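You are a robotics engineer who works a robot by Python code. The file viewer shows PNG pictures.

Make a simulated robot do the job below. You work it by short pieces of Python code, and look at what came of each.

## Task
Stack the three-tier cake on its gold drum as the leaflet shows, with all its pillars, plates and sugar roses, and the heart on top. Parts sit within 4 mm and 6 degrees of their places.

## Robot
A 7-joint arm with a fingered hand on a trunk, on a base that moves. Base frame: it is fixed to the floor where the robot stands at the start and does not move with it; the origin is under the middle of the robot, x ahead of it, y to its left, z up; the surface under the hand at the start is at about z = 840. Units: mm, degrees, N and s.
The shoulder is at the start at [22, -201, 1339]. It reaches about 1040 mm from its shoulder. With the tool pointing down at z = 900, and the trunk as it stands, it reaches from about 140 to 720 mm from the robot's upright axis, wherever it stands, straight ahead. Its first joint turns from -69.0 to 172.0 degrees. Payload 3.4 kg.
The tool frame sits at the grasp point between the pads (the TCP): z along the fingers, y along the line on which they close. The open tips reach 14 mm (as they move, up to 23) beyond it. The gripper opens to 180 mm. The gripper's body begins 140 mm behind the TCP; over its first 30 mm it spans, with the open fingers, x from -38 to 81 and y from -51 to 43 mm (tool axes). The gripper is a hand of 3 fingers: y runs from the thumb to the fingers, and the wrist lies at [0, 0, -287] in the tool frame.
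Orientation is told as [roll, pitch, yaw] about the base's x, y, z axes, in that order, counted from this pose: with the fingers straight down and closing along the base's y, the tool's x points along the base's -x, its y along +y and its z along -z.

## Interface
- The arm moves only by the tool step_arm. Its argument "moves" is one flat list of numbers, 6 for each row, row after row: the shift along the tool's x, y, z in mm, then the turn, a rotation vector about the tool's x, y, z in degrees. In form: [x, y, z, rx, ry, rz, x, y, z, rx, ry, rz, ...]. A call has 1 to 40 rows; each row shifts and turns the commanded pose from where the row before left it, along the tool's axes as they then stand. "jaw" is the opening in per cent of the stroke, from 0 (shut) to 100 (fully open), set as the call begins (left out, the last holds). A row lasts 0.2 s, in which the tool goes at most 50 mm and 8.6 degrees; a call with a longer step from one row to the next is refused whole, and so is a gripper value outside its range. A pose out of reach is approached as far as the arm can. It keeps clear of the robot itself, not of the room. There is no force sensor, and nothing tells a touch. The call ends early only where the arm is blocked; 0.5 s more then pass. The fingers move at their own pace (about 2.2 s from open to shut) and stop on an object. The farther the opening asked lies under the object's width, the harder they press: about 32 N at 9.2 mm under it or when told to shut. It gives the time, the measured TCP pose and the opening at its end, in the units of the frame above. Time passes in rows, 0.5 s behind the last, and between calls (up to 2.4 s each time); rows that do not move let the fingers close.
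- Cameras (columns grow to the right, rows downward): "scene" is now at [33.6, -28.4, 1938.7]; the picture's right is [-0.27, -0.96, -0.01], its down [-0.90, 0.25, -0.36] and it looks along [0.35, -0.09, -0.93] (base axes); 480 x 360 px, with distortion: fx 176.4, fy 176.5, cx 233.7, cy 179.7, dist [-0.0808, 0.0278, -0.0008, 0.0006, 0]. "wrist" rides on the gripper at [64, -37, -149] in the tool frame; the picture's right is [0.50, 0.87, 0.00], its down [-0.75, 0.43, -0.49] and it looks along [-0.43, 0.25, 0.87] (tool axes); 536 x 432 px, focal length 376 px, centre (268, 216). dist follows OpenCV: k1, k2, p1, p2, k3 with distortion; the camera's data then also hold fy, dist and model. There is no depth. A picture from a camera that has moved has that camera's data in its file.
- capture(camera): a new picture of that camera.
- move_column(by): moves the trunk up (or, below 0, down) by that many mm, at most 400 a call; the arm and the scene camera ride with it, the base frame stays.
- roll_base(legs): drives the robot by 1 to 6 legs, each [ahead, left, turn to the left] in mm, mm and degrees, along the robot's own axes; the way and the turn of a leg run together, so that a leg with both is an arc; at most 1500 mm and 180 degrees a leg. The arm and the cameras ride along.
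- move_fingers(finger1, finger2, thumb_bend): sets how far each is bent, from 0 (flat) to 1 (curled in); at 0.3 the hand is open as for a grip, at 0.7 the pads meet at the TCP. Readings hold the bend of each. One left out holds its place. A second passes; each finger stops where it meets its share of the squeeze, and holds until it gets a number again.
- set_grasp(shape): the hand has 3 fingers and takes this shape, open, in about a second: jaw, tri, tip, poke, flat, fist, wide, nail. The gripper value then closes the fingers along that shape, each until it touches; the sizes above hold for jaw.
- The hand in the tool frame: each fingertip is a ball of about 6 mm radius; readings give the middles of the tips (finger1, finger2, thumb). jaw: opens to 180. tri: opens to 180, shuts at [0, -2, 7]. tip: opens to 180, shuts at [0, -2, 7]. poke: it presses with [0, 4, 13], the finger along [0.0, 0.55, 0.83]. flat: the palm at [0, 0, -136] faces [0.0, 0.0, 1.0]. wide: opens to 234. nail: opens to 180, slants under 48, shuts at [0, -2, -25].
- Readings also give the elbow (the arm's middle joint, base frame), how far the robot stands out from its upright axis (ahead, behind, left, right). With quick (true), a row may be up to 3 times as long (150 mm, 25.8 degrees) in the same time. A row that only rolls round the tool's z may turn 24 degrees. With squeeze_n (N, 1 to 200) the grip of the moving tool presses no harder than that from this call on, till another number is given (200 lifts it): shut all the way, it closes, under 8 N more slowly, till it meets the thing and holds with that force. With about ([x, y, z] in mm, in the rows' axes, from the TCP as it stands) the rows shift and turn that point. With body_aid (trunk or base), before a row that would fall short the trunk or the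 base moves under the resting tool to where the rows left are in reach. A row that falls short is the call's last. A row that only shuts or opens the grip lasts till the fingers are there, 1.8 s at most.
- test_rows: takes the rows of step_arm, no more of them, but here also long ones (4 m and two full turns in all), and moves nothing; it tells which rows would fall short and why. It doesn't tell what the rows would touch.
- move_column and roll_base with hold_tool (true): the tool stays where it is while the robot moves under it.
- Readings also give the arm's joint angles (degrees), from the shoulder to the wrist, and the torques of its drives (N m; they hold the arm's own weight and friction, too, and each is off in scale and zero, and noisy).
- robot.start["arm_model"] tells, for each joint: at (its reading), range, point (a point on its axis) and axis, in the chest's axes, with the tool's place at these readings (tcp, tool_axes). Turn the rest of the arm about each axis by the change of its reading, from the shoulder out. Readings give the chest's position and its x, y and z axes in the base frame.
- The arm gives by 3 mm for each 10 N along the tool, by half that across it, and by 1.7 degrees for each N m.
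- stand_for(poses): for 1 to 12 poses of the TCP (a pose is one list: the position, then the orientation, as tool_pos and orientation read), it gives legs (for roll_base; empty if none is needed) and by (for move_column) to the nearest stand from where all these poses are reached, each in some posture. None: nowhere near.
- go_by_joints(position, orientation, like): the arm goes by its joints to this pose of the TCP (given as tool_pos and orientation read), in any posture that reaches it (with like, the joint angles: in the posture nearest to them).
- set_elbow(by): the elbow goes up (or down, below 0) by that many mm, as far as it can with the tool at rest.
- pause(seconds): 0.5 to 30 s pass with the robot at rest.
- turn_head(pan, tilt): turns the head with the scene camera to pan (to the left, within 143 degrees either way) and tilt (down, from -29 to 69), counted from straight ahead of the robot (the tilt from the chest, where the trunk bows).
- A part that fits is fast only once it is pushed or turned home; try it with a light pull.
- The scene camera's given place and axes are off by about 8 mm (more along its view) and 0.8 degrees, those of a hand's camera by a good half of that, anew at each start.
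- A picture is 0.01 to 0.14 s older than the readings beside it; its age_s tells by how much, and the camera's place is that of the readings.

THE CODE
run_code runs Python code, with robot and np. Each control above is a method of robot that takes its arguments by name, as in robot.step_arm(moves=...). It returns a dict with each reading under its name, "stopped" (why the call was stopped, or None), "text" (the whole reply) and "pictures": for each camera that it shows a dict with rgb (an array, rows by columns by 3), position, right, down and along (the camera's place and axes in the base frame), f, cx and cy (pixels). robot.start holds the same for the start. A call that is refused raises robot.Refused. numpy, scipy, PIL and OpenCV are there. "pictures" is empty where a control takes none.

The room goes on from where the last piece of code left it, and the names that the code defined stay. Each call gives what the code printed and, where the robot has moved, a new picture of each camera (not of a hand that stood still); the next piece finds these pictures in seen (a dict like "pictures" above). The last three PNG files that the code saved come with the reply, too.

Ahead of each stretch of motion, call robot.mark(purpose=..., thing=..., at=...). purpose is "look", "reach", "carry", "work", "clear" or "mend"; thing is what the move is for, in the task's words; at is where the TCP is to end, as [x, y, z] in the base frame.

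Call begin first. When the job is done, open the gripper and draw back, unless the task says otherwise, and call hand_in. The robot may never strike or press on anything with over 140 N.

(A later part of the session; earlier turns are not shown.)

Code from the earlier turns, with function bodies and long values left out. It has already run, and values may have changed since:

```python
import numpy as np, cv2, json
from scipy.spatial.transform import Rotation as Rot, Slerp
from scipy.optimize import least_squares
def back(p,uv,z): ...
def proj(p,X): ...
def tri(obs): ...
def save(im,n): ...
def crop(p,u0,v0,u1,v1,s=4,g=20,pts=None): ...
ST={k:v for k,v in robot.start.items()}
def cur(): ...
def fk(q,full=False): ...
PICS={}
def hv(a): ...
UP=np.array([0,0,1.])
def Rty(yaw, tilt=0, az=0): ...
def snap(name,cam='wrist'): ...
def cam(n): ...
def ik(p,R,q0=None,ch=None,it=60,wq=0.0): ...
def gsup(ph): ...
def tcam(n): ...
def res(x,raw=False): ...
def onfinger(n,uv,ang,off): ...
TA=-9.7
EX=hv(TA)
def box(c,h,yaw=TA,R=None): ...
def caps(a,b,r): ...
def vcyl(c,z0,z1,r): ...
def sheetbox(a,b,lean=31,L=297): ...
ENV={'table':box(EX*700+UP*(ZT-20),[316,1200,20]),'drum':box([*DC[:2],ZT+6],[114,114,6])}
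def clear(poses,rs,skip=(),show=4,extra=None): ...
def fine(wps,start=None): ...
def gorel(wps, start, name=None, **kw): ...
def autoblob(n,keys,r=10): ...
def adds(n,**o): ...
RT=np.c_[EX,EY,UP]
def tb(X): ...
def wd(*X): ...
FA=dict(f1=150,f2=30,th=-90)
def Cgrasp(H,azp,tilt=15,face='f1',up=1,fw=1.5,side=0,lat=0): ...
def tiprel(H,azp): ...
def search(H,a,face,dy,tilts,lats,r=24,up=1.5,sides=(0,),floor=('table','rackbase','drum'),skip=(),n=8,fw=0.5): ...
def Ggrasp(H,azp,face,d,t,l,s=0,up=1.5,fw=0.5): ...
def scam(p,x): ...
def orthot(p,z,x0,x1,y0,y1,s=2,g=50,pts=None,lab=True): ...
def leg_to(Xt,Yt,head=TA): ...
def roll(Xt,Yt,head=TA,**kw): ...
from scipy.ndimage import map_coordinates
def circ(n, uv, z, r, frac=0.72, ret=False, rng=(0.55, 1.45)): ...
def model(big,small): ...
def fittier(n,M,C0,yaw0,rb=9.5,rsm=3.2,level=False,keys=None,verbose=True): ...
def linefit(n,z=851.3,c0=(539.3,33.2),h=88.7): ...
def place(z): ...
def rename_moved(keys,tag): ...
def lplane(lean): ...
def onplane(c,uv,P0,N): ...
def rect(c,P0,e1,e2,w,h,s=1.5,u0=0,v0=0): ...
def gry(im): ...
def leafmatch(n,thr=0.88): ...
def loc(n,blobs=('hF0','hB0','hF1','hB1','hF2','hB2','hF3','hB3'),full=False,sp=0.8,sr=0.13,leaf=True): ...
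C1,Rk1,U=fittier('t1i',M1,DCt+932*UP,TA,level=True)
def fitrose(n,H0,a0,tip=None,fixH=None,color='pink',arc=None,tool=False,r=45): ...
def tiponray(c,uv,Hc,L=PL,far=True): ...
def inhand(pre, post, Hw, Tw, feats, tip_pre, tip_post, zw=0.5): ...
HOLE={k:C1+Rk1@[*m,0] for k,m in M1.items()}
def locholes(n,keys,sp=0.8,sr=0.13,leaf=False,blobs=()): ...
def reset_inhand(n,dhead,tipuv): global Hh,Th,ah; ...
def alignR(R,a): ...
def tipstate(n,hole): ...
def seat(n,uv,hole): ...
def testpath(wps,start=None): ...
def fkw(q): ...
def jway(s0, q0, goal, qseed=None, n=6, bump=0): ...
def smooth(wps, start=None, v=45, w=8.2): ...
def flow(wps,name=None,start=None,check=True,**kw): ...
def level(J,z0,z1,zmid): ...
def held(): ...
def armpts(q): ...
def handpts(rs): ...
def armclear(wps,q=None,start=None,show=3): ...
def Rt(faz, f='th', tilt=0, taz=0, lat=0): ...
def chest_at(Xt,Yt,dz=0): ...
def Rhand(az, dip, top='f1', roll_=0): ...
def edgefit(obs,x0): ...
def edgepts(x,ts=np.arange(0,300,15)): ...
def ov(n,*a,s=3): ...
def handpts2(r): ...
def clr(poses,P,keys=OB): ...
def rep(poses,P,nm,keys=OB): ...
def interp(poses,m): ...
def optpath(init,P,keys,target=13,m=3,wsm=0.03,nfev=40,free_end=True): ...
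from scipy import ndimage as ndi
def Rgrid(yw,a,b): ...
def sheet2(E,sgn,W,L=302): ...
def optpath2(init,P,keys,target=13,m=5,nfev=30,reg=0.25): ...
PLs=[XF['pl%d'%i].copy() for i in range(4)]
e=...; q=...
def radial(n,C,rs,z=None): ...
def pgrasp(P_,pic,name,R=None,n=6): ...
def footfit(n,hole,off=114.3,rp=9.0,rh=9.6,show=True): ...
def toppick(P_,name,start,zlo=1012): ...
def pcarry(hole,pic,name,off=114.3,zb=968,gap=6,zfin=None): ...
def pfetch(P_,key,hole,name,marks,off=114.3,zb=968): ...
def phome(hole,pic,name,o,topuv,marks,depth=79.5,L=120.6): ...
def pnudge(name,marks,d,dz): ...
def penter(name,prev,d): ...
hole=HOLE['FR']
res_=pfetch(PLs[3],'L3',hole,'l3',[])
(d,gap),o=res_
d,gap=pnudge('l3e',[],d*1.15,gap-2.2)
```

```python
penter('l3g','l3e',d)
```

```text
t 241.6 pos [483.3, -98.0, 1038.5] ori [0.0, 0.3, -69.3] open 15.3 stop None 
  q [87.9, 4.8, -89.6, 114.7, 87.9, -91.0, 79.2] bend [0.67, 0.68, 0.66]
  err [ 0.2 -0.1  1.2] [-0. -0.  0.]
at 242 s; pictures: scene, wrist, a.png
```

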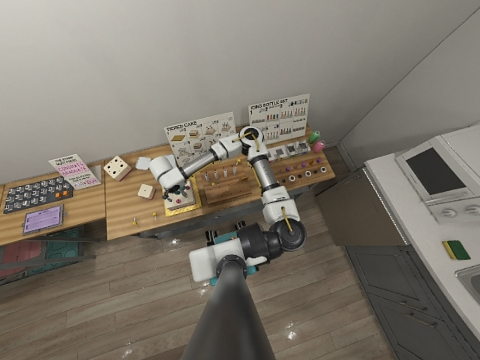

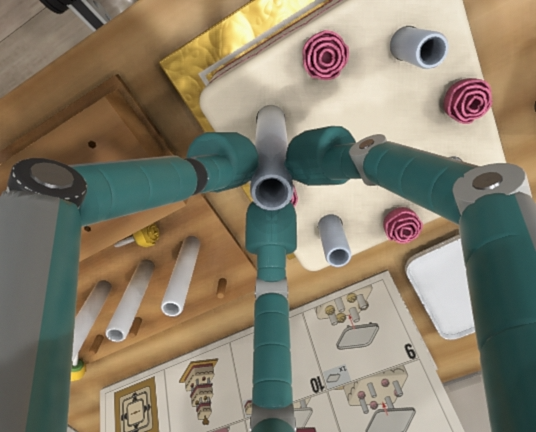

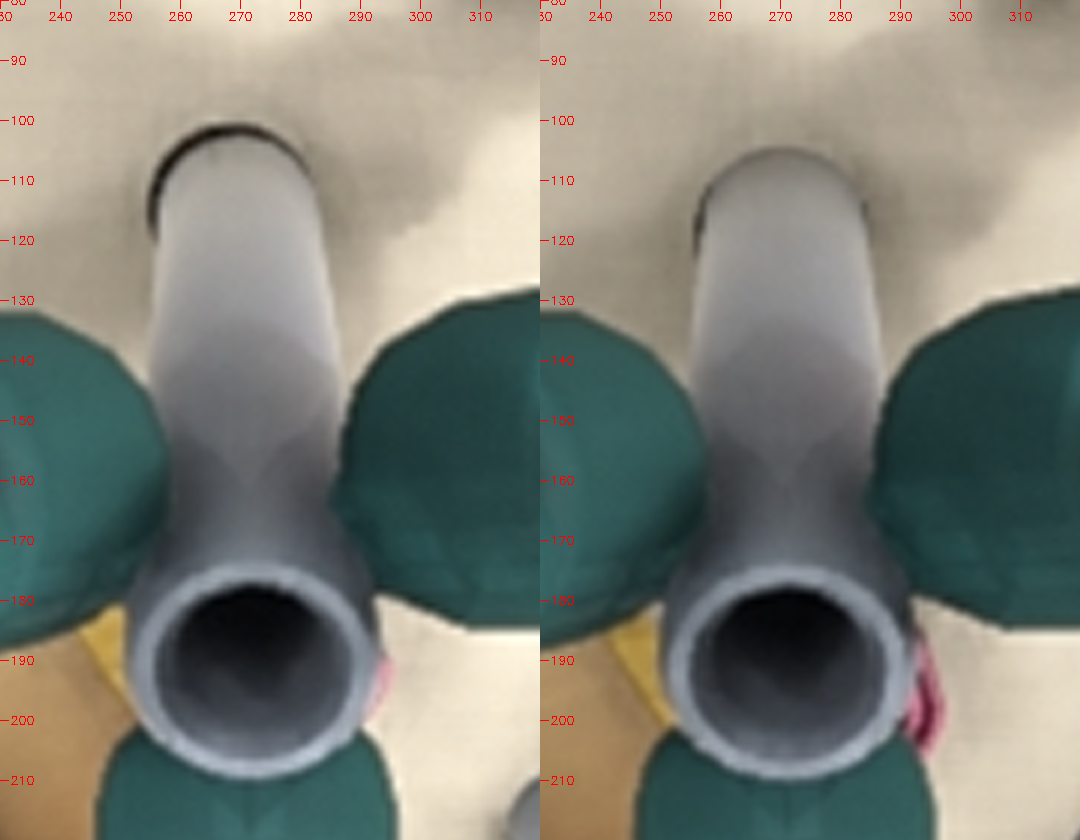

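```python
phome(hole,'l3g','l3',o,(271.5,191.7),[],depth=79)
ENV['pFR']=vcyl(HOLE['FR'],932,975,9)
save(np.hstack([crop(PICS['l0g'],280,180,500,390,3.5),crop(PICS['p4h'],300,170,420,380,3.5)]),'a.png')
save(np.hstack([crop(PICS['q2j'],200,0,420,200,3.5),crop(PICS['p3f'],130,60,330,260,3.5)]),'c.png')
```

```text
l3g 21 marks [] rms 0.13 [-0.02, 0.07, 0.01, -0.78, -0.08, -0.14]
top in tool [ 0.7 -0.5  0. ] move [  1.    0.2 -70.1]
t 243.5 pos [482.5, -97.7, 966.9] ori [0.2, -0.2, -69.8] open 15.5 stop None 
  q [82.7, 4.4, -96.7, 113.1, 79.9, -86.5, 79.2] bend [0.67, 0.68, 0.66]
  rows 6 err [-1.   0.2 -1.4] [-0.1 -0.3 -0.1] elbow [438.3, -459.8, 1284.7]
l3h 7 marks [] rms 0.09 [0.04, -0.07, 0.02, 0.41, 0.13, 0.36]
  depth 80.0 lateral [-0.6  0.3]
t 246.1 pos [483.6, -96.5, 1008.7] ori [-0.1, -0.4, -69.8] open 31.9 stop None 
  q [85.6, 4.3, -92.8, 113.8, 84.3, -89.4, 79.5] bend [0.63, 0.63, 0.63]
  err [1.1 1.2 1.8] [-0.3  0.2 -0. ]
l3i 17 marks [] rms 0.08 [0.13, 0.03, -0.02, 0.2, -0.85, -0.75]
at 246 s; pictures: scene, wrist, b.png, a.png, c.png
```

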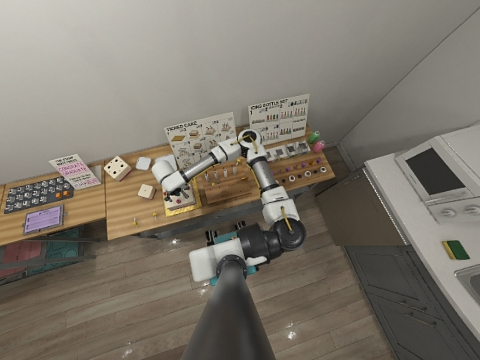

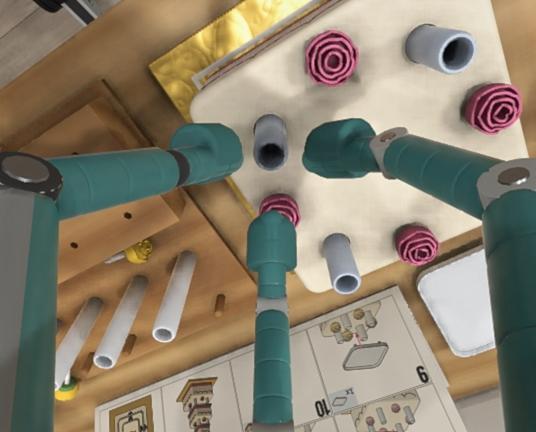

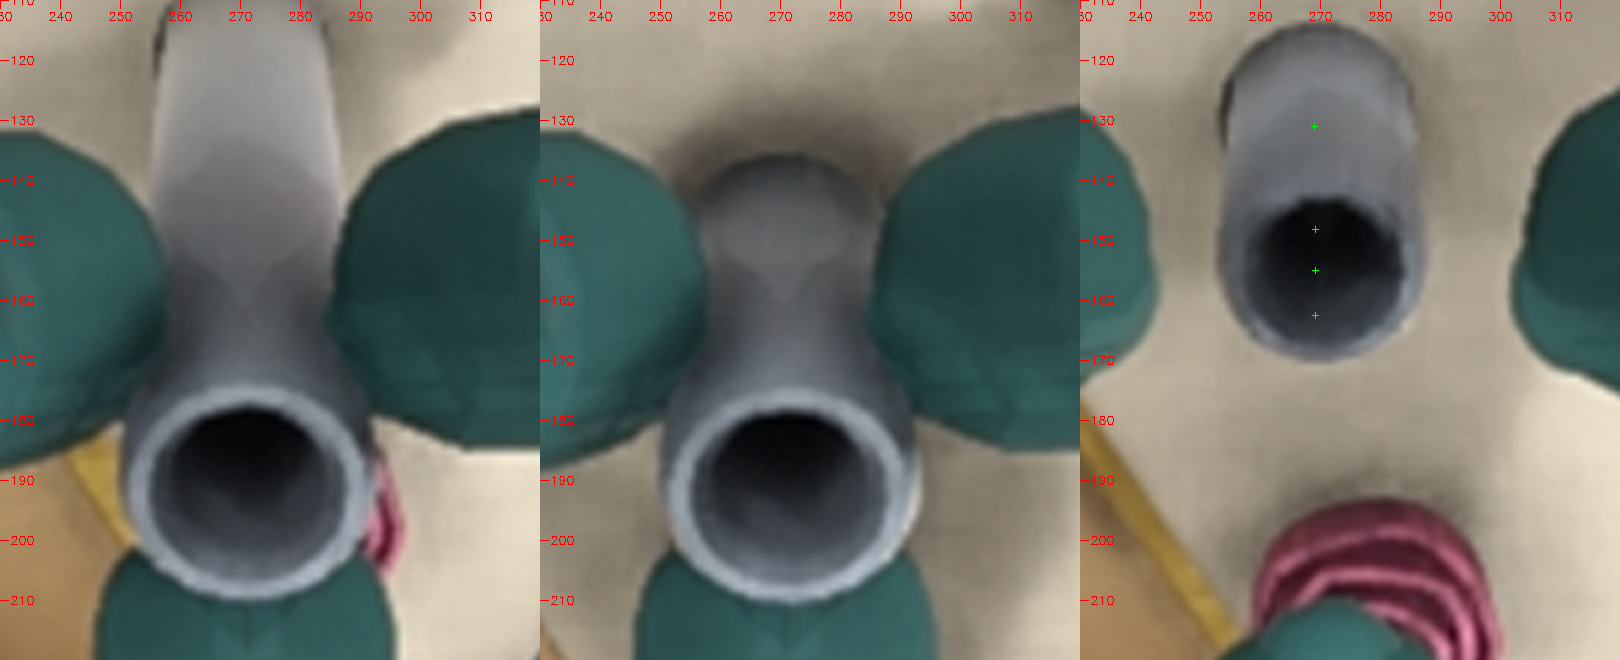

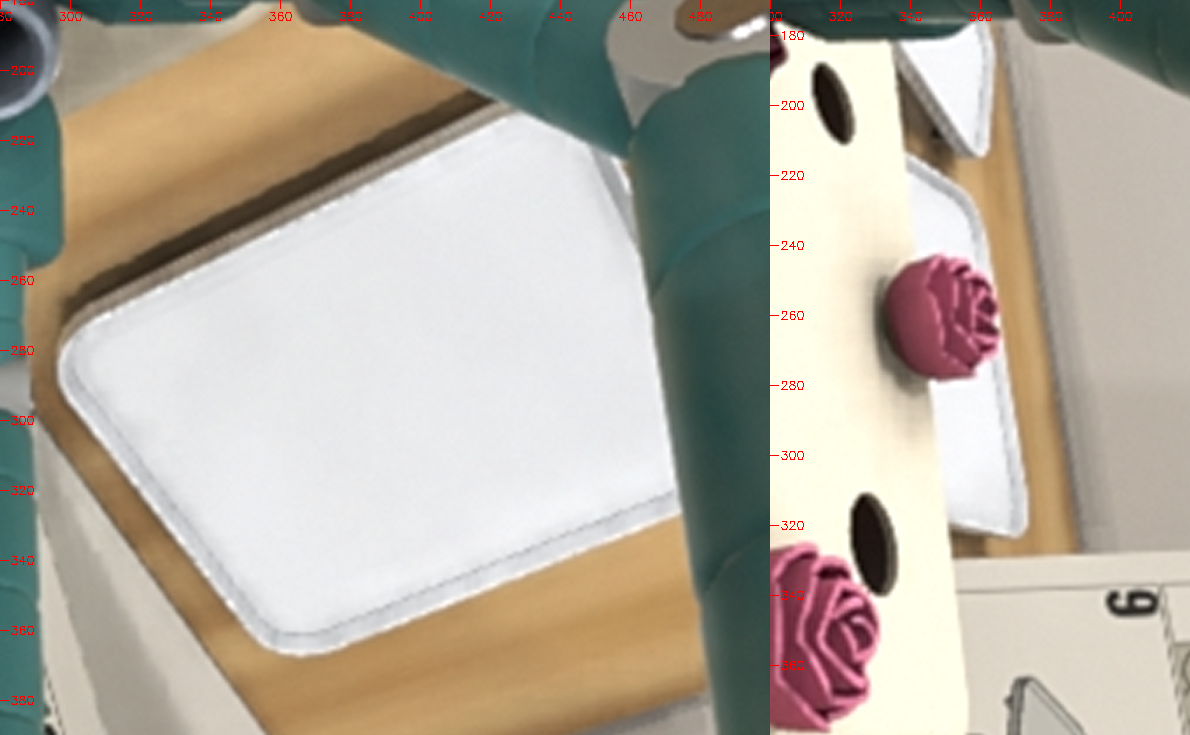

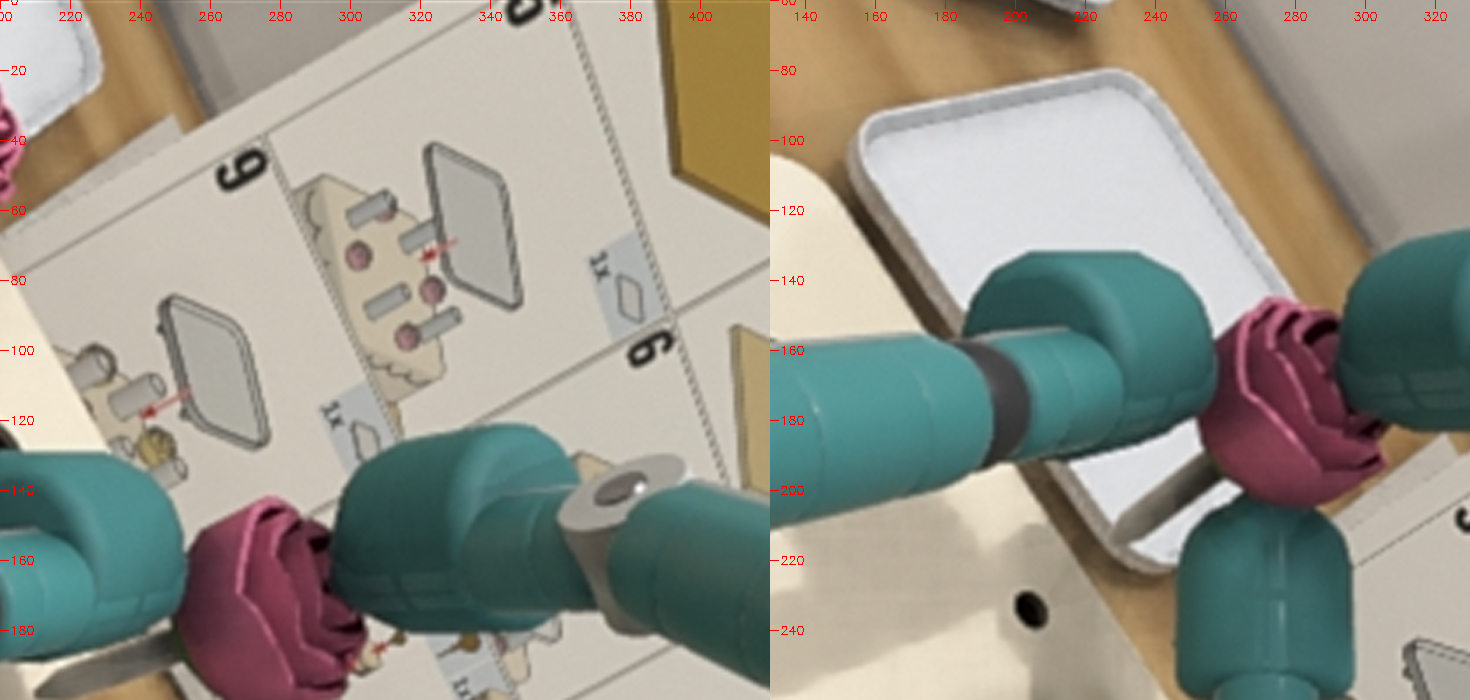

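```python
def rsq(a,rc,n=14,m=4):
    P=[];N=[]
    for k in range(4):
        Rk=np.array([[np.cos(k*np.pi/2),-np.sin(k*np.pi/2)],[np.sin(k*np.pi/2),np.cos(k*np.pi/2)]])
        for t in np.linspace(-1,1,n): P.append(Rk@[a,t*(a-rc)]);N.append(Rk@[1,0])
        for t in (np.arange(m)+1)/(m+1)*np.pi/2: d=np.array([np.cos(t),np.sin(t)]);P.append(Rk@(a-rc+rc*d));N.append(Rk@d)
    return np.array(P),np.array(N)
def outline(x,z,da=0):
    P,N=rsq(x[3]+da,max(x[4]+da,1));R2=Rot.from_euler('z',x[2]+TA,degrees=True).as_matrix()
    return wd(x[0],x[1],z)+np.c_[P,0*P[:,0]]@R2.T,np.c_[N,0*P[:,0]]@R2.T
def teal(rgb): rgb=rgb.astype(float);return (rgb[...,1]>rgb[...,0]*1.25+3)
def edgeobs(n,X,N,w=4,ch=2,sign=-1,thr=12):
    c=cam(n);im=PICS[n]['rgb'];g=ndi.gaussian_filter(im[...,ch].astype(float),0.5);bad=ndi.binary_dilation(teal(im),iterations=5);out=[]
    q=proj(c,X);T=np.cross(UP,N);t=proj(c,X+T)-q;t/=np.linalg.norm(t,axis=1)[:,None];nn=np.c_[t[:,1],-t[:,0]];nn*=np.sign(((proj(c,X+N)-q)*nn).sum(1))[:,None]
    s=np.arange(-w,w+.01,0.25)
    for i in range(len(X)):
        if not(w+3<q[i,0]<532-w and w+3<q[i,1]<428-w) or bad[int(q[i,1]),int(q[i,0])]: continue
        pr=np.mean([map_coordinates(g,[q[i,1]+s*nn[i,1]+k*t[i,1],q[i,0]+s*nn[i,0]+k*t[i,0]],order=1) for k in(-1.5,0,1.5)],0);d=sign*np.gradient(pr,s);d=ndi.gaussian_filter1d(d,1.5);j=d.argmax()
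        if d[j]<thr or j<2 or j>len(s)-3: continue
        out.append((i,q[i]+s[j]*nn[i],nn[i]))
    return out
def fitplate(pics,x0,free=(0,1,2,3,4,5),it=3,ws=(6,3,2),near=True):
    x=np.array(x0,float);free=list(free)
    for w in ws[:it]:
        X,N=outline(x,x[5]);obs={}
        for n in pics:
            c=cam(n);far=((X-c['position'])*N).sum(1)>0
            obs[n]=[o for o in edgeobs(n,X,N,w) if near or far[o[0]]]
        def f(y):
            z=x.copy();z[free]=y;X,N=outline(z,z[5]);r=[]
            for n,ob in obs.items():
                if ob: q=proj(cam(n),X);r+=[(q[i]-u)@nn for i,u,nn in ob]
            return np.array(r)
        s=least_squares(f,x[free],loss='soft_l1',f_scale=0.4);x[free]=s.x
    print(x.round(2).tolist(),{n:len(o) for n,o in obs.items()},'med %.2f'%np.median(np.abs(s.fun)));return x
for n in ('l0g',): locholes(n,['ABR','AFR'],leaf=True)
XP1=fitplate(['l0d','l0e','l0g','l0h','l1d','l1i','l2d','l2h','p3f','p3m'],[785,94,2,70,14,860])
def ovp(n,x,zs,box_,s=4):
    c=cam(n);return crop(PICS[n],*box_,s,pts=np.vstack([proj(c,outline(x,z)[0]) for z in zs]))
save(np.hstack([ovp('l0h',XP1,[XP1[5]],(280,170,490,350)),ovp('p3f',XP1,[XP1[5]],(130,60,310,240))]),'a.png')
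```

```text
l0g 9 marks ['ABR'] rms 0.08 [0.0, -0.01, 0.03, -0.51, -0.39, 0.22]
[778.99, 94.52, 2.4, 69.69, 18.71, 859.44] {'l0d': 50, 'l0e': 52, 'l0g': 49, 'l0h': 63, 'l1d': 70, 'l1i': 72, 'l2d': 45, 'l2h': 27, 'p3f': 43, 'p3m': 46} med 0.03
at 246 s; pictures: a.png
```

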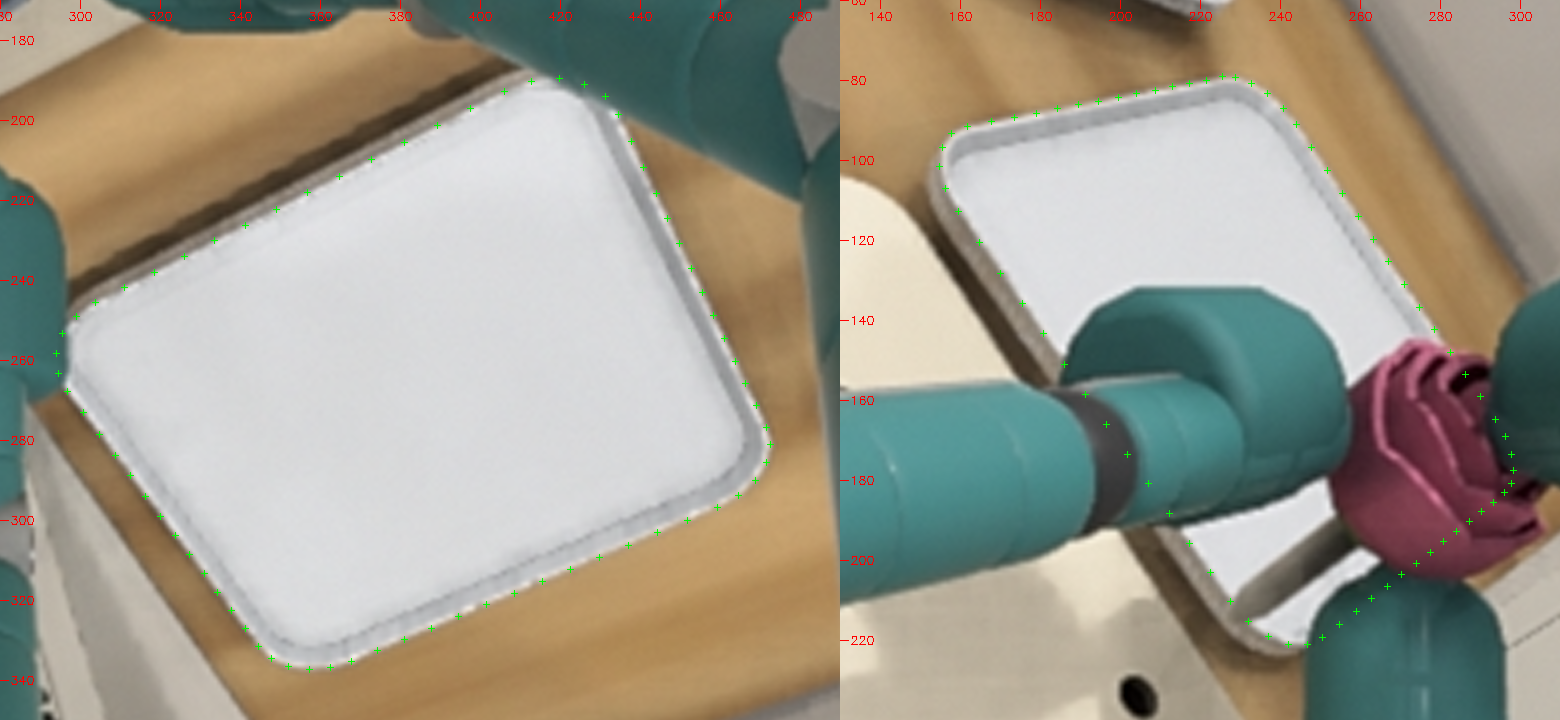

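```python
def zfit(pics,x,z0,da=0,w=2,sign=-1,nearside=True):
    z=z0
    for it in range(3):
        X,N=outline(x,z,da);obs={}
        for n in pics:
            c=cam(n);v=X-c['position'];k=(v*N).sum(1)/np.linalg.norm(v,axis=1);obs[n]=[o for o in edgeobs(n,X,N,w,sign=sign,thr=4) if (k[o[0]]<-0.3 if nearside else k[o[0]]>0.3)]
        def f(y):
            X,N=outline(x,y[0],da);return np.array([(proj(cam(n),X[i])-u)@nn for n,ob in obs.items() for i,u,nn in ob])
        s=least_squares(f,[z],loss='soft_l1',f_scale=0.3);z=s.x[0]
    print('z %.1f'%z,len(s.fun),s.fun.std().round(2));return z
zfit(['l0g','l0h','l0f','p3f','l1i'],XP1,851)
XP2=fitplate(['p3f','p3g','p3h','p3j','p3m','q2_0','t1b','t1d'],[840,247,-20,46,14,859.4],free=(0,1,2,3,4))
save(np.hstack([ovp('p3f',XP2,[XP2[5]],(130,0,270,100),6),ovp('q2_0',XP2,[XP2[5]],(190,0,330,100),6)]),'a.png')
save(np.hstack([crop(PICS['s8'],0,120,260,300,3.2),crop(PICS['s9'],0,120,260,300,3.2)]),'b.png')
print(ST['stands out'])
```

```text
z 853.0 74 0.18
[832.81, 246.17, -23.91, 47.56, 19.47, 859.4] {'p3f': 43, 'p3g': 36, 'p3h': 34, 'p3j': 32, 'p3m': 31, 'q2_0': 45, 't1b': 72, 't1d': 9} med 0.22
[480.0, 287.0, 272.0, 273.0]
at 246 s; pictures: a.png, b.png
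```

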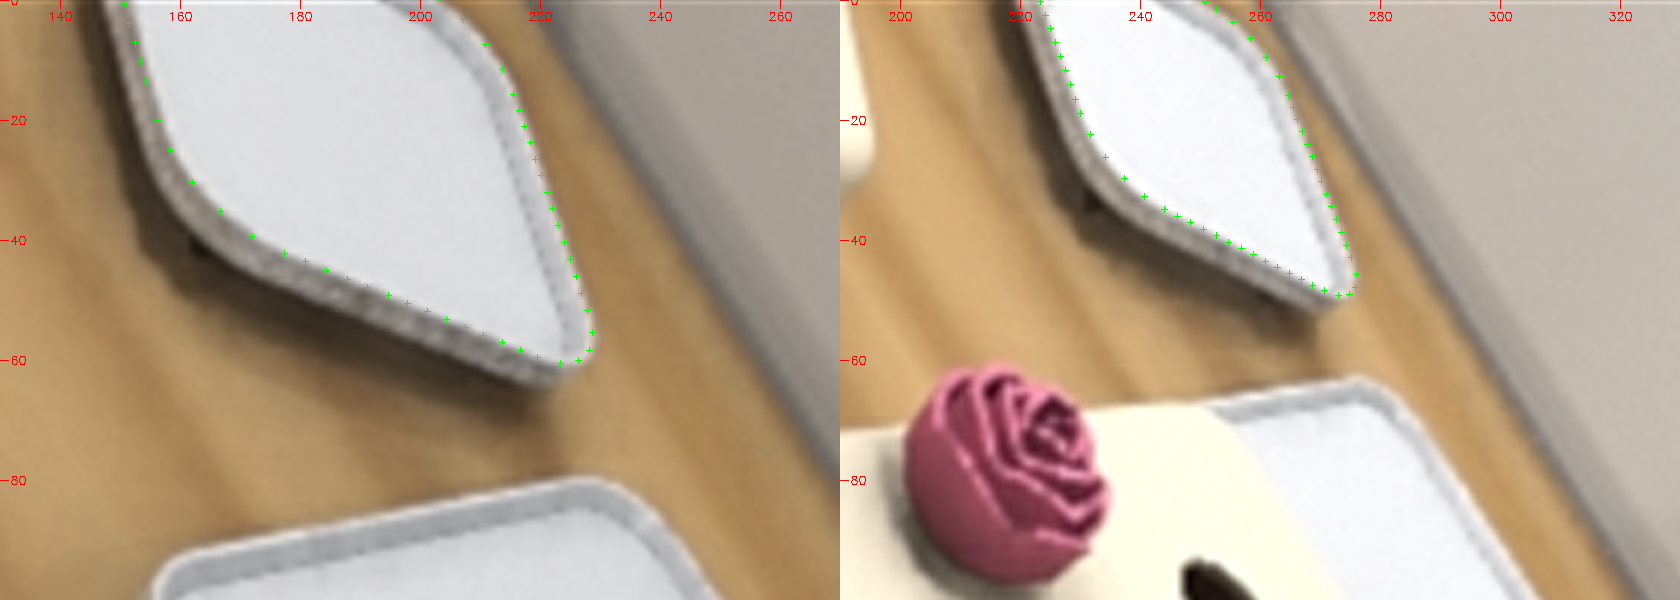

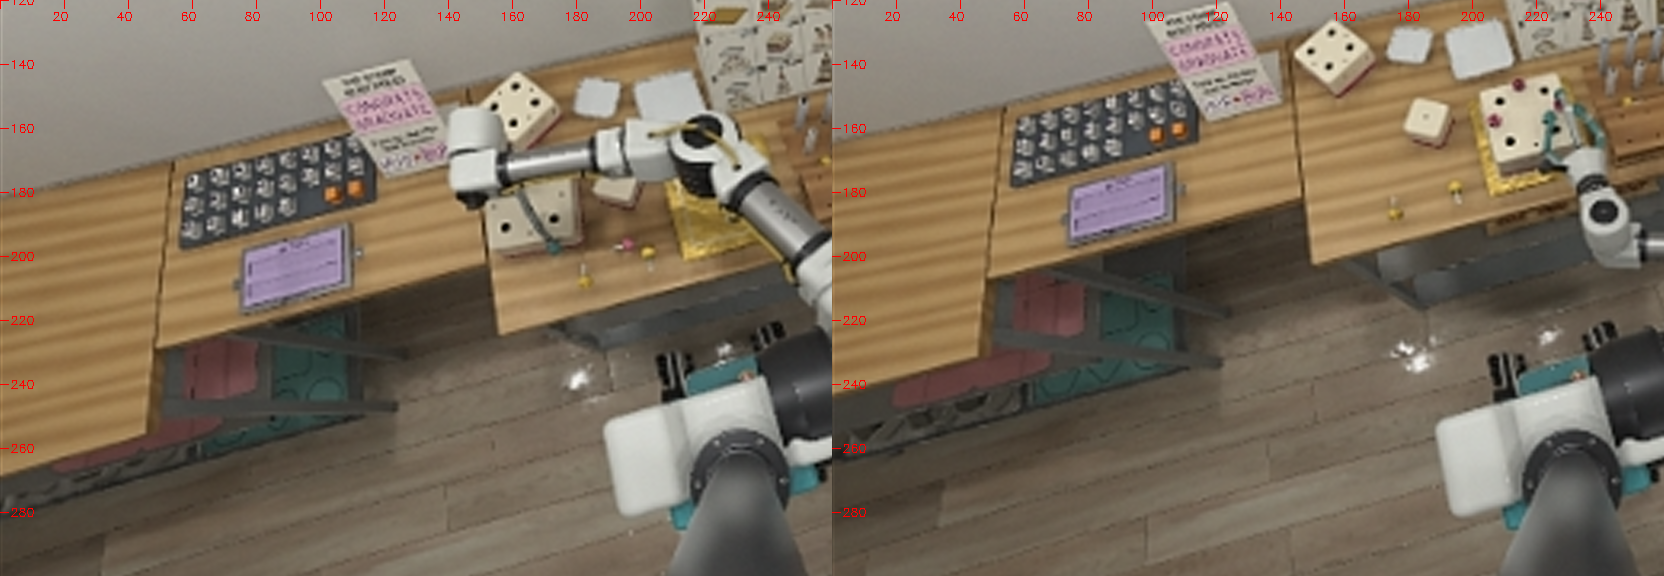

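```python
def ringuv(n,X,ri=6.75,w=1.8):
    c=cam(n);im=PICS[n]['rgb'];g=im.astype(float).mean(2);bad=ndi.binary_dilation(teal(im),iterations=2);an=np.arange(48)*np.pi/24;D=np.c_[np.cos(an),np.sin(an),0*an];rs=np.arange(-w,w+.01,0.1);C=X.copy()
    for it in range(3):
        q=proj(c,(C+D[:,None]*(ri+rs)[None,:,None]).reshape(-1,3))
        if q.min()<2 or q[:,0].max()>533 or q[:,1].max()>429: return None
        ok=~bad[q[:,1].astype(int),q[:,0].astype(int)].reshape(48,-1).any(1)
        if ok.sum()<40: return None
        I=map_coordinates(g,[q[:,1],q[:,0]],order=1).reshape(48,-1);G=ndi.gaussian_filter1d(np.gradient(I,axis=1),3,axis=1);j=G.argmax(1);wt=G.max(1);ok&=(j>0)&(j<len(rs)-1)&(wt>0.3*np.median(wt))
        E=(C+D*(ri+rs[j])[:,None])[ok,:2];s=least_squares(lambda x:np.linalg.norm(E-x[:2],axis=1)-x[2],[*C[:2],ri],loss='soft_l1',f_scale=0.15);C=np.r_[s.x[:2],X[2]]
    return proj(c,C),s.x[2],s.fun.std()
PT={}
order=['l0h','l1d','l1e','l1f','l1g','l1h','l1i','l2d','l2e','l2g','l2h','l2i','l3d','l3e','l3g','l3h','l3i']
for k,first in (('BL','l0h'),('FL','l1i'),('BR','l2i'),('FR','l3i')):
    X=HOLE[k]+42.3*UP;obs=[]
    for n in order[order.index(first):]:
        try: o_=ringuv(n,X)
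        except Exception: o_=None
        if o_ and o_[2]<0.35 and abs(o_[1]-6.75)<0.4: obs.append((n,o_[0],o_[1]))
    P_=np.array([back(cam(n),u,974.8) for n,u,_ in obs]);print(k,[n for n,_,_ in obs],np.mean([r for _,_,r in obs]).round(2),'off hole',tb(P_-HOLE[k])[:,:2].round(1).tolist())
    if len(obs)>2: X,e=tri([(cam(n),u) for n,u,_ in obs]);print('   tri',tb(X-HOLE[k]),np.abs(e).max())
    PT[k]=P_.mean(0)
print(tb(np.mean(list(PT.values()),0)),tb(C1))
```

```text
BL ['l0h', 'l1d', 'l1e', 'l1f', 'l1g', 'l1h', 'l1i', 'l2d', 'l2e', 'l2g', 'l2h', 'l2i'] 6.49 off hole [[0.2, -0.2], [0.3, -0.1], [0.2, -0.2], [0.4, -0.3], [0.3, -0.4], [0.4, -0.4], [0.3, -0.4], [-0.2, 0.0], [-0.1, 0.1], [-0.1, 0.1], [-0.2, -0.2], [0.1, 0.1]]
   tri [-0.2 -0.2 42.9] 1.0
FL ['l3d', 'l3e', 'l3g', 'l3i'] 6.48 off hole [[-0.1, -0.1], [0.0, -0.1], [0.2, 0.1], [-0.0, 0.5]]
   tri [-1.3 -1.3 46.8] 0.9
BR ['l3d', 'l3e', 'l3g', 'l3h', 'l3i'] 6.46 off hole [[-0.3, -0.6], [-0.3, -0.5], [-0.2, -0.5], [-1.5, -0.1], [-0.6, -0.1]]
   tri [ 1.7 -0.8 39.5] 0.3
numpy/_core/fromnumeric.py:3860: RuntimeWarning: Mean of empty slice.
  return _methods._mean(a, axis=axis, dtype=dtype,
numpy/_core/_methods.py:144: RuntimeWarning: invalid value encountered in scalar divide
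  ret = ret.dtype.type(ret / rcount)
Traceback (most recent call last):
  File "code175", line 19, in <module>
    P_=np.array([back(cam(n),u,974.8) for n,u,_ in obs]);print(k,[n for n,_,_ in obs],np.mean([r for _,_,r in obs]).round(2),'off hole',tb(P_-HOLE[k])[:,:2].round(1).tolist())
                                                                                                                                           ~~^~~~~~~~
ValueError: operands could not be broadcast together with shapes (0,) (3,)
at 246 s; pictures: none, as the robot has not moved
```

```python
def rbox(x,z0,z1):
    R=Rot.from_euler('z',x[2]+TA,degrees=True).as_matrix();c=wd(x[0],x[1],(z0+z1)/2)
    def f(X):
        Q=(X-c)@R;q=np.abs(Q[:,:2])-(x[3]-x[4]);d=np.linalg.norm(np.maximum(q,0),axis=1)+np.minimum(q.max(1),0)-x[4];w=np.c_[d,np.abs(Q[:,2])-(z1-z0)/2];return np.linalg.norm(np.maximum(w,0),axis=1)+np.minimum(w.max(1),0)
    return f
ENV['plate1']=rbox(XP1,840,859.4);ENV['plate2']=rbox(XP2,840,859.4);ENV['tier2']=rbox([827,411,35,62,10],840,912)
def sqgrasp(x,caz,f='th',z=855):
    # finger f on the corner nearest table azimuth caz, the other two on the far sides
    az=x[2]+45+90*np.round((caz-x[2]-45)/90);rc=(x[3]-x[4])*2**.5+x[4]+6;rs=(x[3]+6)/np.cos(np.radians(15));s=(rc-rs)/(1+0.7071/np.cos(np.radians(15)))
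    return wd(x[0],x[1],z+7.3)+s*hv(az+TA),Rty(az+TA-FA[f]),rc-s
pg,Rg,rr=sqgrasp(XP1,-135);print(tb(pg),rr)
clear([(pg,Rg),(pg+30*UP,Rg),(pg+60*UP,Rg),(pg+100*UP,Rg)],93,show=6)
mid=wd(665,50,1035)
p,R=cur();wps=[(p+12*UP+10*EX,R,30,8),(mid,Rg)]
clear(fine(wps),30);clear([(mid,Rg)],93);testpath(wps)
q,e=ik(mid,Rg,it=200);print(q.round(),e)
for b in ((112,-50),(115,150),(115,300),(115,470)):
    q,e=ik(mid,Rg,q,chest_at(*b),it=200);print(b,q.round(),round(e))
for pp in (pg+70*UP,pg,wd(531,25,1020),wd(818,411,889)):
    q,e=ik(pp,Rg,q,chest_at(115,470),it=200);print(tb(pp),q.round(),round(e))
```

```text
[771.8  86.7 862.3] 86.15825187835381
  clear [(4.8, 'plate1', 'f1pad', 0), (9.0, 'table', 'f1ball', 0), (14.9, 'leaf', 'thpad', 0), (16.5, 'foot1', 'thball', 0), (47.4, 'plate2', 'f1pad', 0), (47.6, 'drum', 'thpad', 0)] of 4
  clear [(29.9, 'pFR', 'thball', 0), (36.5, 'pBR', 'f2ball', 7), (44.1, 'pBL', 'f1ball', 13), (46.5, 'rR', 'f2ball', 0)] of 24
  clear [(47.3, 'pBR', 'thball', 0), (62.1, 'leaf', 'f2ball', 0), (79.0, 'rB', 'thball', 0), (81.7, 'pBL', 'f1ball', 0)] of 1
['every row is in reach', 'fingertips at the last pose, as now bent (base frame): [[661.0, -42.0, 1026.0], [684.0, -72.0, 1026.0], [647.0, -77.0, 1026.0]]']
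Traceback (most recent call last):
  File "code176", line 16, in <module>
    q,e=ik(mid,Rg,it=200);print(q.round(),e)
        ~~^^^^^^^^^^^^^^^
  File "code12", line 7, in ik
    pp,Rr,ax,po=fk(q,True);e=np.r_[(pt-pp)/300,Rot.from_matrix(Rt@Rr.T).as_rotvec()]
                ~~^^^^^^^^
  File "code4", line 42, in fk
    ax.append(R@AX[i]);pt.append(R@PT[i]+t)
                                   ~~^^^
KeyError: 0
at 246 s; pictures: scene, wrist
```

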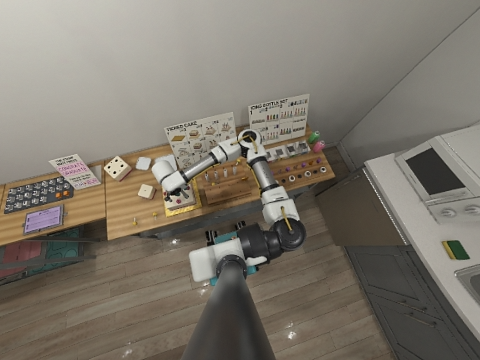

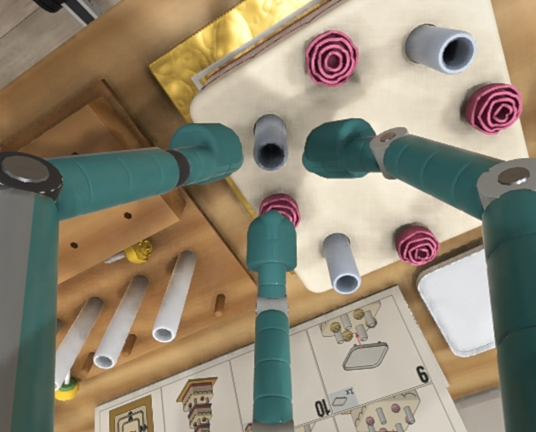

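```python
am=robot.start['arm_model']
PT=np.array(am['point'],float)
pp,Rr=fkw(np.array(ST['joint angles'],float));print(pp-cur()[0])
q,e=ik(mid,Rg,it=200);print(q.round(),e)
for b in ((112,-50),(115,150),(115,300),(115,470)):
    q,e=ik(mid,Rg,q,chest_at(*b),it=200);print(b,q.round(),round(e))
for pp in (pg+70*UP,pg,wd(531,25,1020),wd(818,411,889)):
    q,e=ik(pp,Rg,q,chest_at(115,470),it=200);print(tb(pp),q.round(),round(e),tb(chest_at(115,470)[1]@fk(q,True)[3][3]+chest_at(115,470)[0]).round())
```

```text
[ 0.   6.1 -1.4]
[ 89.  -9. -90.  71.  88. -89.  33.] 0.0004591299048043504
(112, -50) [ 89.  12. -90.  94.  88. -89.  35.] 0
(115, 150) [ 88.  38. -90. 110.  88. -89.  24.] 0
(115, 300) [ 88.  55. -90. 111.  88. -89.   8.] 0
(115, 470) [ 88.  67. -90. 101.  89. -88. -14.] 0
[771.8  86.7 932.3] [ 81.  47. -93.  74.  87. -79. -20.] 0 [ 417.   17. 1291.]
[771.8  86.7 862.3] [ 75.  44. -94.  68.  85. -72. -22.] 0 [ 424.   33. 1260.]
[ 531.   25. 1020.] [ 86.  87. -91. 123.  87. -85. -11.] 0 [ 187. -103. 1337.]
[818. 411. 889.] [ 78.  13. -94.  59.  83. -78.  -0.] 0 [ 511.  223. 1256.]
at 246 s; pictures: none, as the robot has not moved
```

```python
TAG='large plate';robot.mark(purpose='reach',thing=TAG,at=pg.round(1).tolist())
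p,R=cur();flow([(p+12*UP+10*EX,R,30,8),(mid,Rg)],jaw=75)
print(ST['fingertips'])
roll(115,470,hold_tool=True);snap('k1a');loc('k1a');c=cam('k1a');print(tb(c['tp']))
save(ovp('k1a',XP1,[XP1[5]],(100,100,500,400),2.5),'a.png')
```

```text
t 247.9 pos [665.4, -63.6, 1032.9] ori [-0.1, 0.3, -52.3] open 176.1 stop None 
  q [88.1, -10.0, -89.7, 70.2, 87.8, -89.9, 32.4] bend [0.31, 0.31, 0.31]
  rows 5 err [ 1.5 -0.8 -2.1] [0.2 0.3 0. ] elbow [446.5, -363.4, 1325.0]
[[81.7, 46.9, 7.6], [-82.6, 47.6, 8.3], [0.6, -94.0, 6.7]]
leg [6.1, 653.0, 0.1]
t 261.3 pos [666.1, -53.5, 1033.4] ori [0.1, 0.2, -52.0] open 176.2 stop None 
  q [87.0, 67.2, -88.8, 102.7, 88.3, -88.5, -12.3] bend [0.31, 0.31, 0.31]
  base [118.  479.3   0. ] -9.8 [199.0, 448.6, 1342.5]
k1a 24 marks [] rms 0.26 [0.09, 0.17, 0.04, -0.51, -0.42, -0.14]
[ 665.2   59.  1033.3]
at 261 s; pictures: scene, wrist, a.png
```

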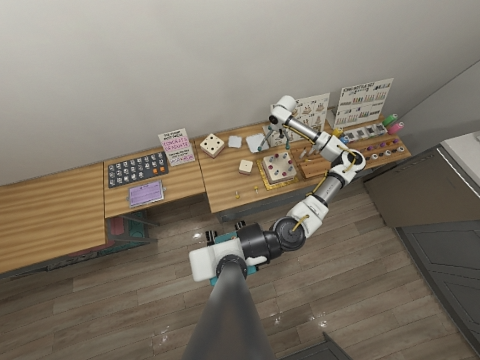

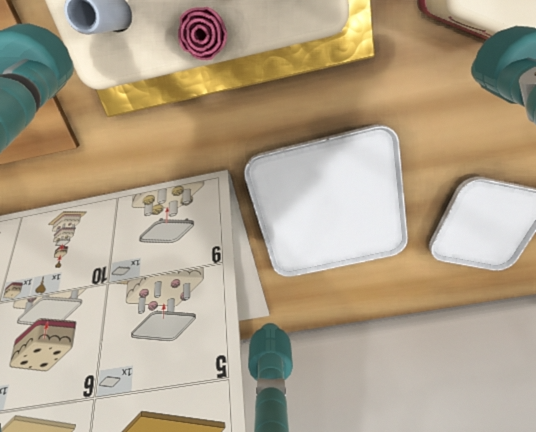

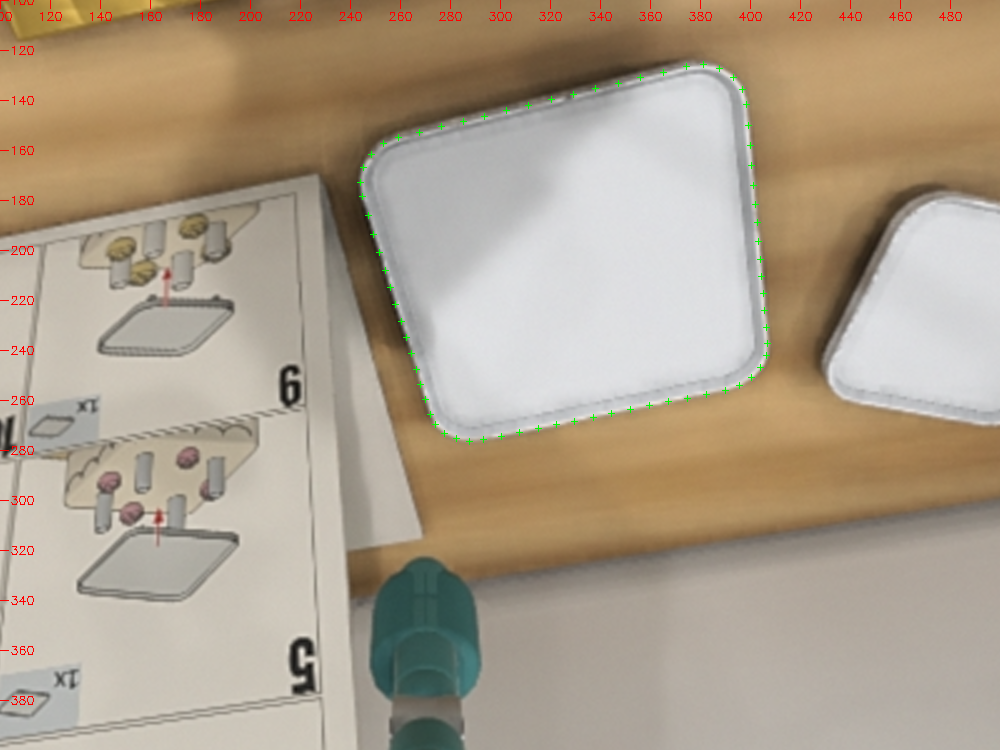

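```python
wps=[(wd(735,80,985),Rg,40,5),(pg+60*UP,Rg,35,5),(pg+35*UP,Rg,20,5)]
clear(fine(wps,(c['tp'],c['tR'])),94.3,show=5)
flow(wps,'k1b',start='k1a');loc('k1b');c=cam('k1b');print(tb(c['tp']-pg))
x=fitplate(['k1b'],XP1,free=(0,1,2),ws=(4,2,2));x2=fitplate(['k1a','k1b','l0h','p3f','l1i'],XP1,ws=(3,2,2))
save(ovp('k1b',x,[x[5]],(100,0,500,340),2.5),'a.png')
```

```text
clear [(27.6, 'plate1', 'f1ball', 24), (32.1, 'leaf', 'thpad', 24), (40.7, 'pBR', 'thball', 2), (43.9, 'foot1', 'thball', 24), (44.0, 'table', 'f1ball', 24)] of 25
t 263.1 pos [775.7, -47.1, 896.4] ori [-0.2, 0.0, -52.5] open 176.2 stop None 
  q [77.6, 46.5, -92.8, 72.6, 84.6, -76.1, -20.3] bend [0.31, 0.31, 0.31]
  rows 6 err [ 0.3 -2.5 -0.9] [-0.1  0.2 -0.2] elbow [418.4, -49.8, 1274.6]
k1b 1 marks [] rms 0.04 [0.01, 0.0, 0.02, 0.52, 0.51, -0.3]
[ 1.2 -1.8 33.8]
[779.39, 94.63, 2.46, 69.69, 18.71, 859.44] {'k1b': 63} med 0.26
[779.48, 94.62, 2.4, 69.73, 18.49, 858.94] {'k1a': 67, 'k1b': 63, 'l0h': 62, 'p3f': 43, 'l1i': 72} med 0.01
at 263 s; pictures: scene, wrist, a.png
```

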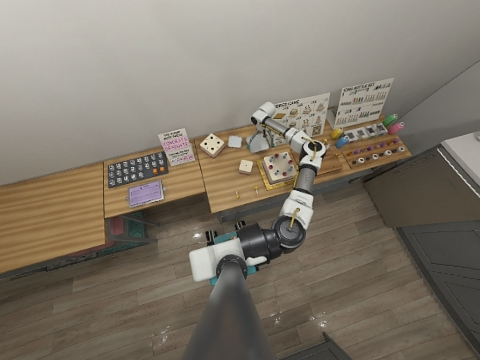

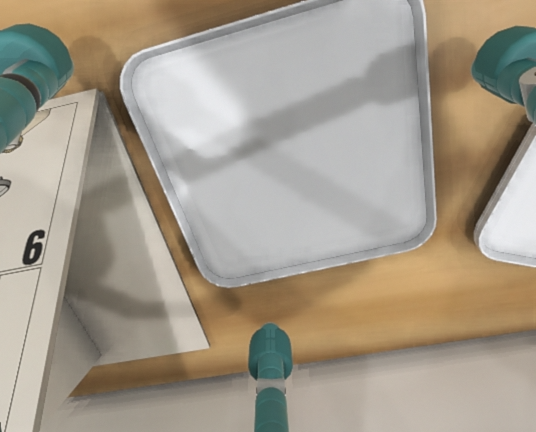

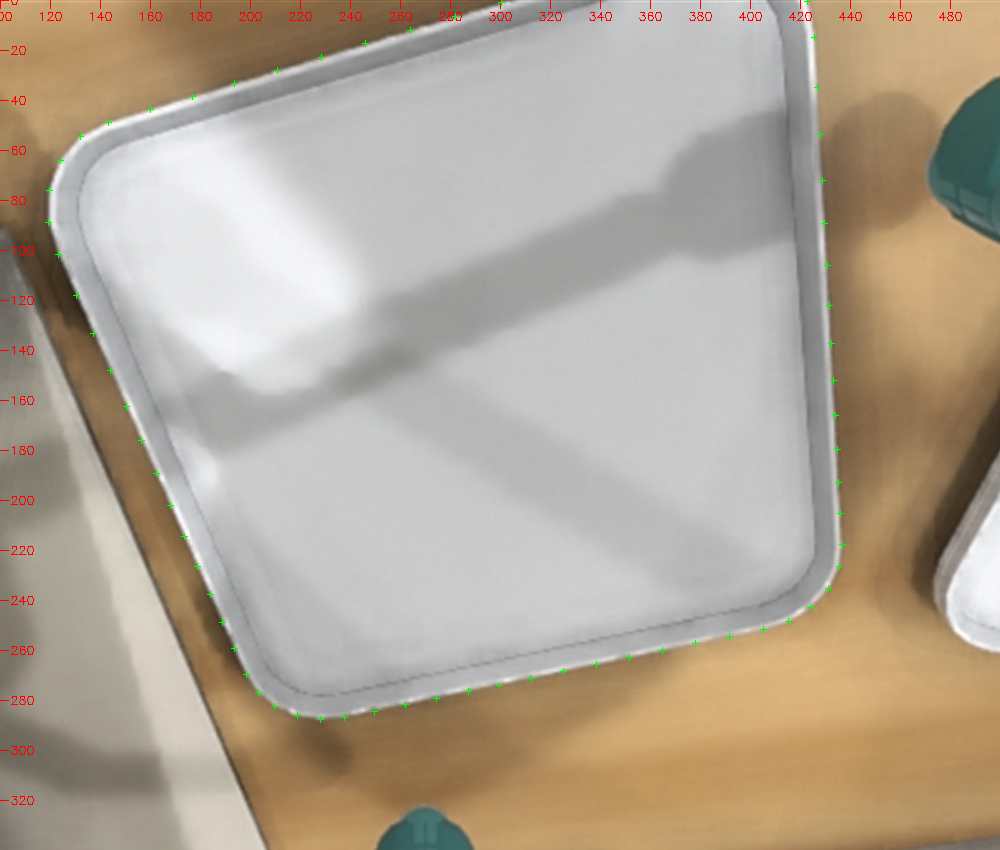

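```python
XP1=x2.copy();XP1[:3]=x[:3];pg,Rg,rr=sqgrasp(XP1,-135,z=854.8)
flow([(pg+10*UP,Rg,12,3),(pg,Rg,6,3)],'k1c',start='k1b')
def fitpose6(n,x,pics=None,ws=(8,4,2,2),tool=False,R0_=None,C0=None,prior=30):
    # full pose of the rounded square (rim top) from one picture
    c=tcam(n) if tool else cam(n);P,N=rsq(x[3],x[4],n=20,m=5);P=np.c_[P,0*P[:,0]];N=np.c_[N,0*N[:,0]]
    R=Rot.from_euler('z',x[2]+TA,degrees=True).as_matrix() if R0_ is None else R0_;C=wd(x[0],x[1],x[5]) if C0 is None else C0;Ra=R.copy()
    for w in ws:
        ob=edgeobs(n,C+P@R.T,N@R.T,w);i=[o[0] for o in ob];U=np.array([o[1] for o in ob]);NN=np.array([o[2] for o in ob])
        f=lambda y:np.r_[((proj(c,C+y[:3]+P[i]@(Rot.from_rotvec(y[3:]).as_matrix()@R).T)-U)*NN).sum(1),prior*(Rot.from_matrix(Rot.from_rotvec(y[3:]).as_matrix()@R@Ra.T).as_rotvec())[:2]]
        s=least_squares(f,np.zeros(6),loss='soft_l1',f_scale=0.4,x_scale=[1,1,1,.01,.01,.01]);C=C+s.x[:3];R=Rot.from_rotvec(s.x[3:]).as_matrix()@R
    print(n,len(i),'pts rms %.2f'%s.fun.std(),'centre',tb(C),'rpy',Rot.from_matrix(RT.T@R).as_euler('xyz',degrees=True).round(2).tolist(),'in tool',c['tR'].T@(C-c['tp']))
    return C,R,C+P@R.T
C_,R_,O_=fitpose6('k1c',XP1,prior=300);c=cam('k1c')
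print('tips rel plate',((c['tp']+np.array(ST['fingertips'])@c['tR'].T-C_)@R_).round(1))
save(crop(PICS['k1c'],0,0,536,432,2,pts=proj(c,O_)),'a.png')
```

```text
t 264.5 pos [775.9, -44.0, 862.8] ori [0.5, -0.2, -52.0] open 176.2 stop None 
  q [74.5, 45.5, -92.7, 71.0, 83.5, -72.7, -21.1] bend [0.31, 0.31, 0.31]
  rows 4 err [0.2 0.6 0.7] [ 0.1 -0.5  0.2] elbow [418.3, -40.3, 1261.2]
k1c 88 pts rms 0.14 centre [779.6  94.  858.2] rpy [0.01, -0.04, 2.42] in tool [-1.   9.8  4.7]
tips rel plate [[-32.6  84.5  -2.9]
 [ 84.6 -30.6  -3.1]
 [-74.1 -72.7  -2.9]]
at 265 s; pictures: scene, wrist, a.png
```

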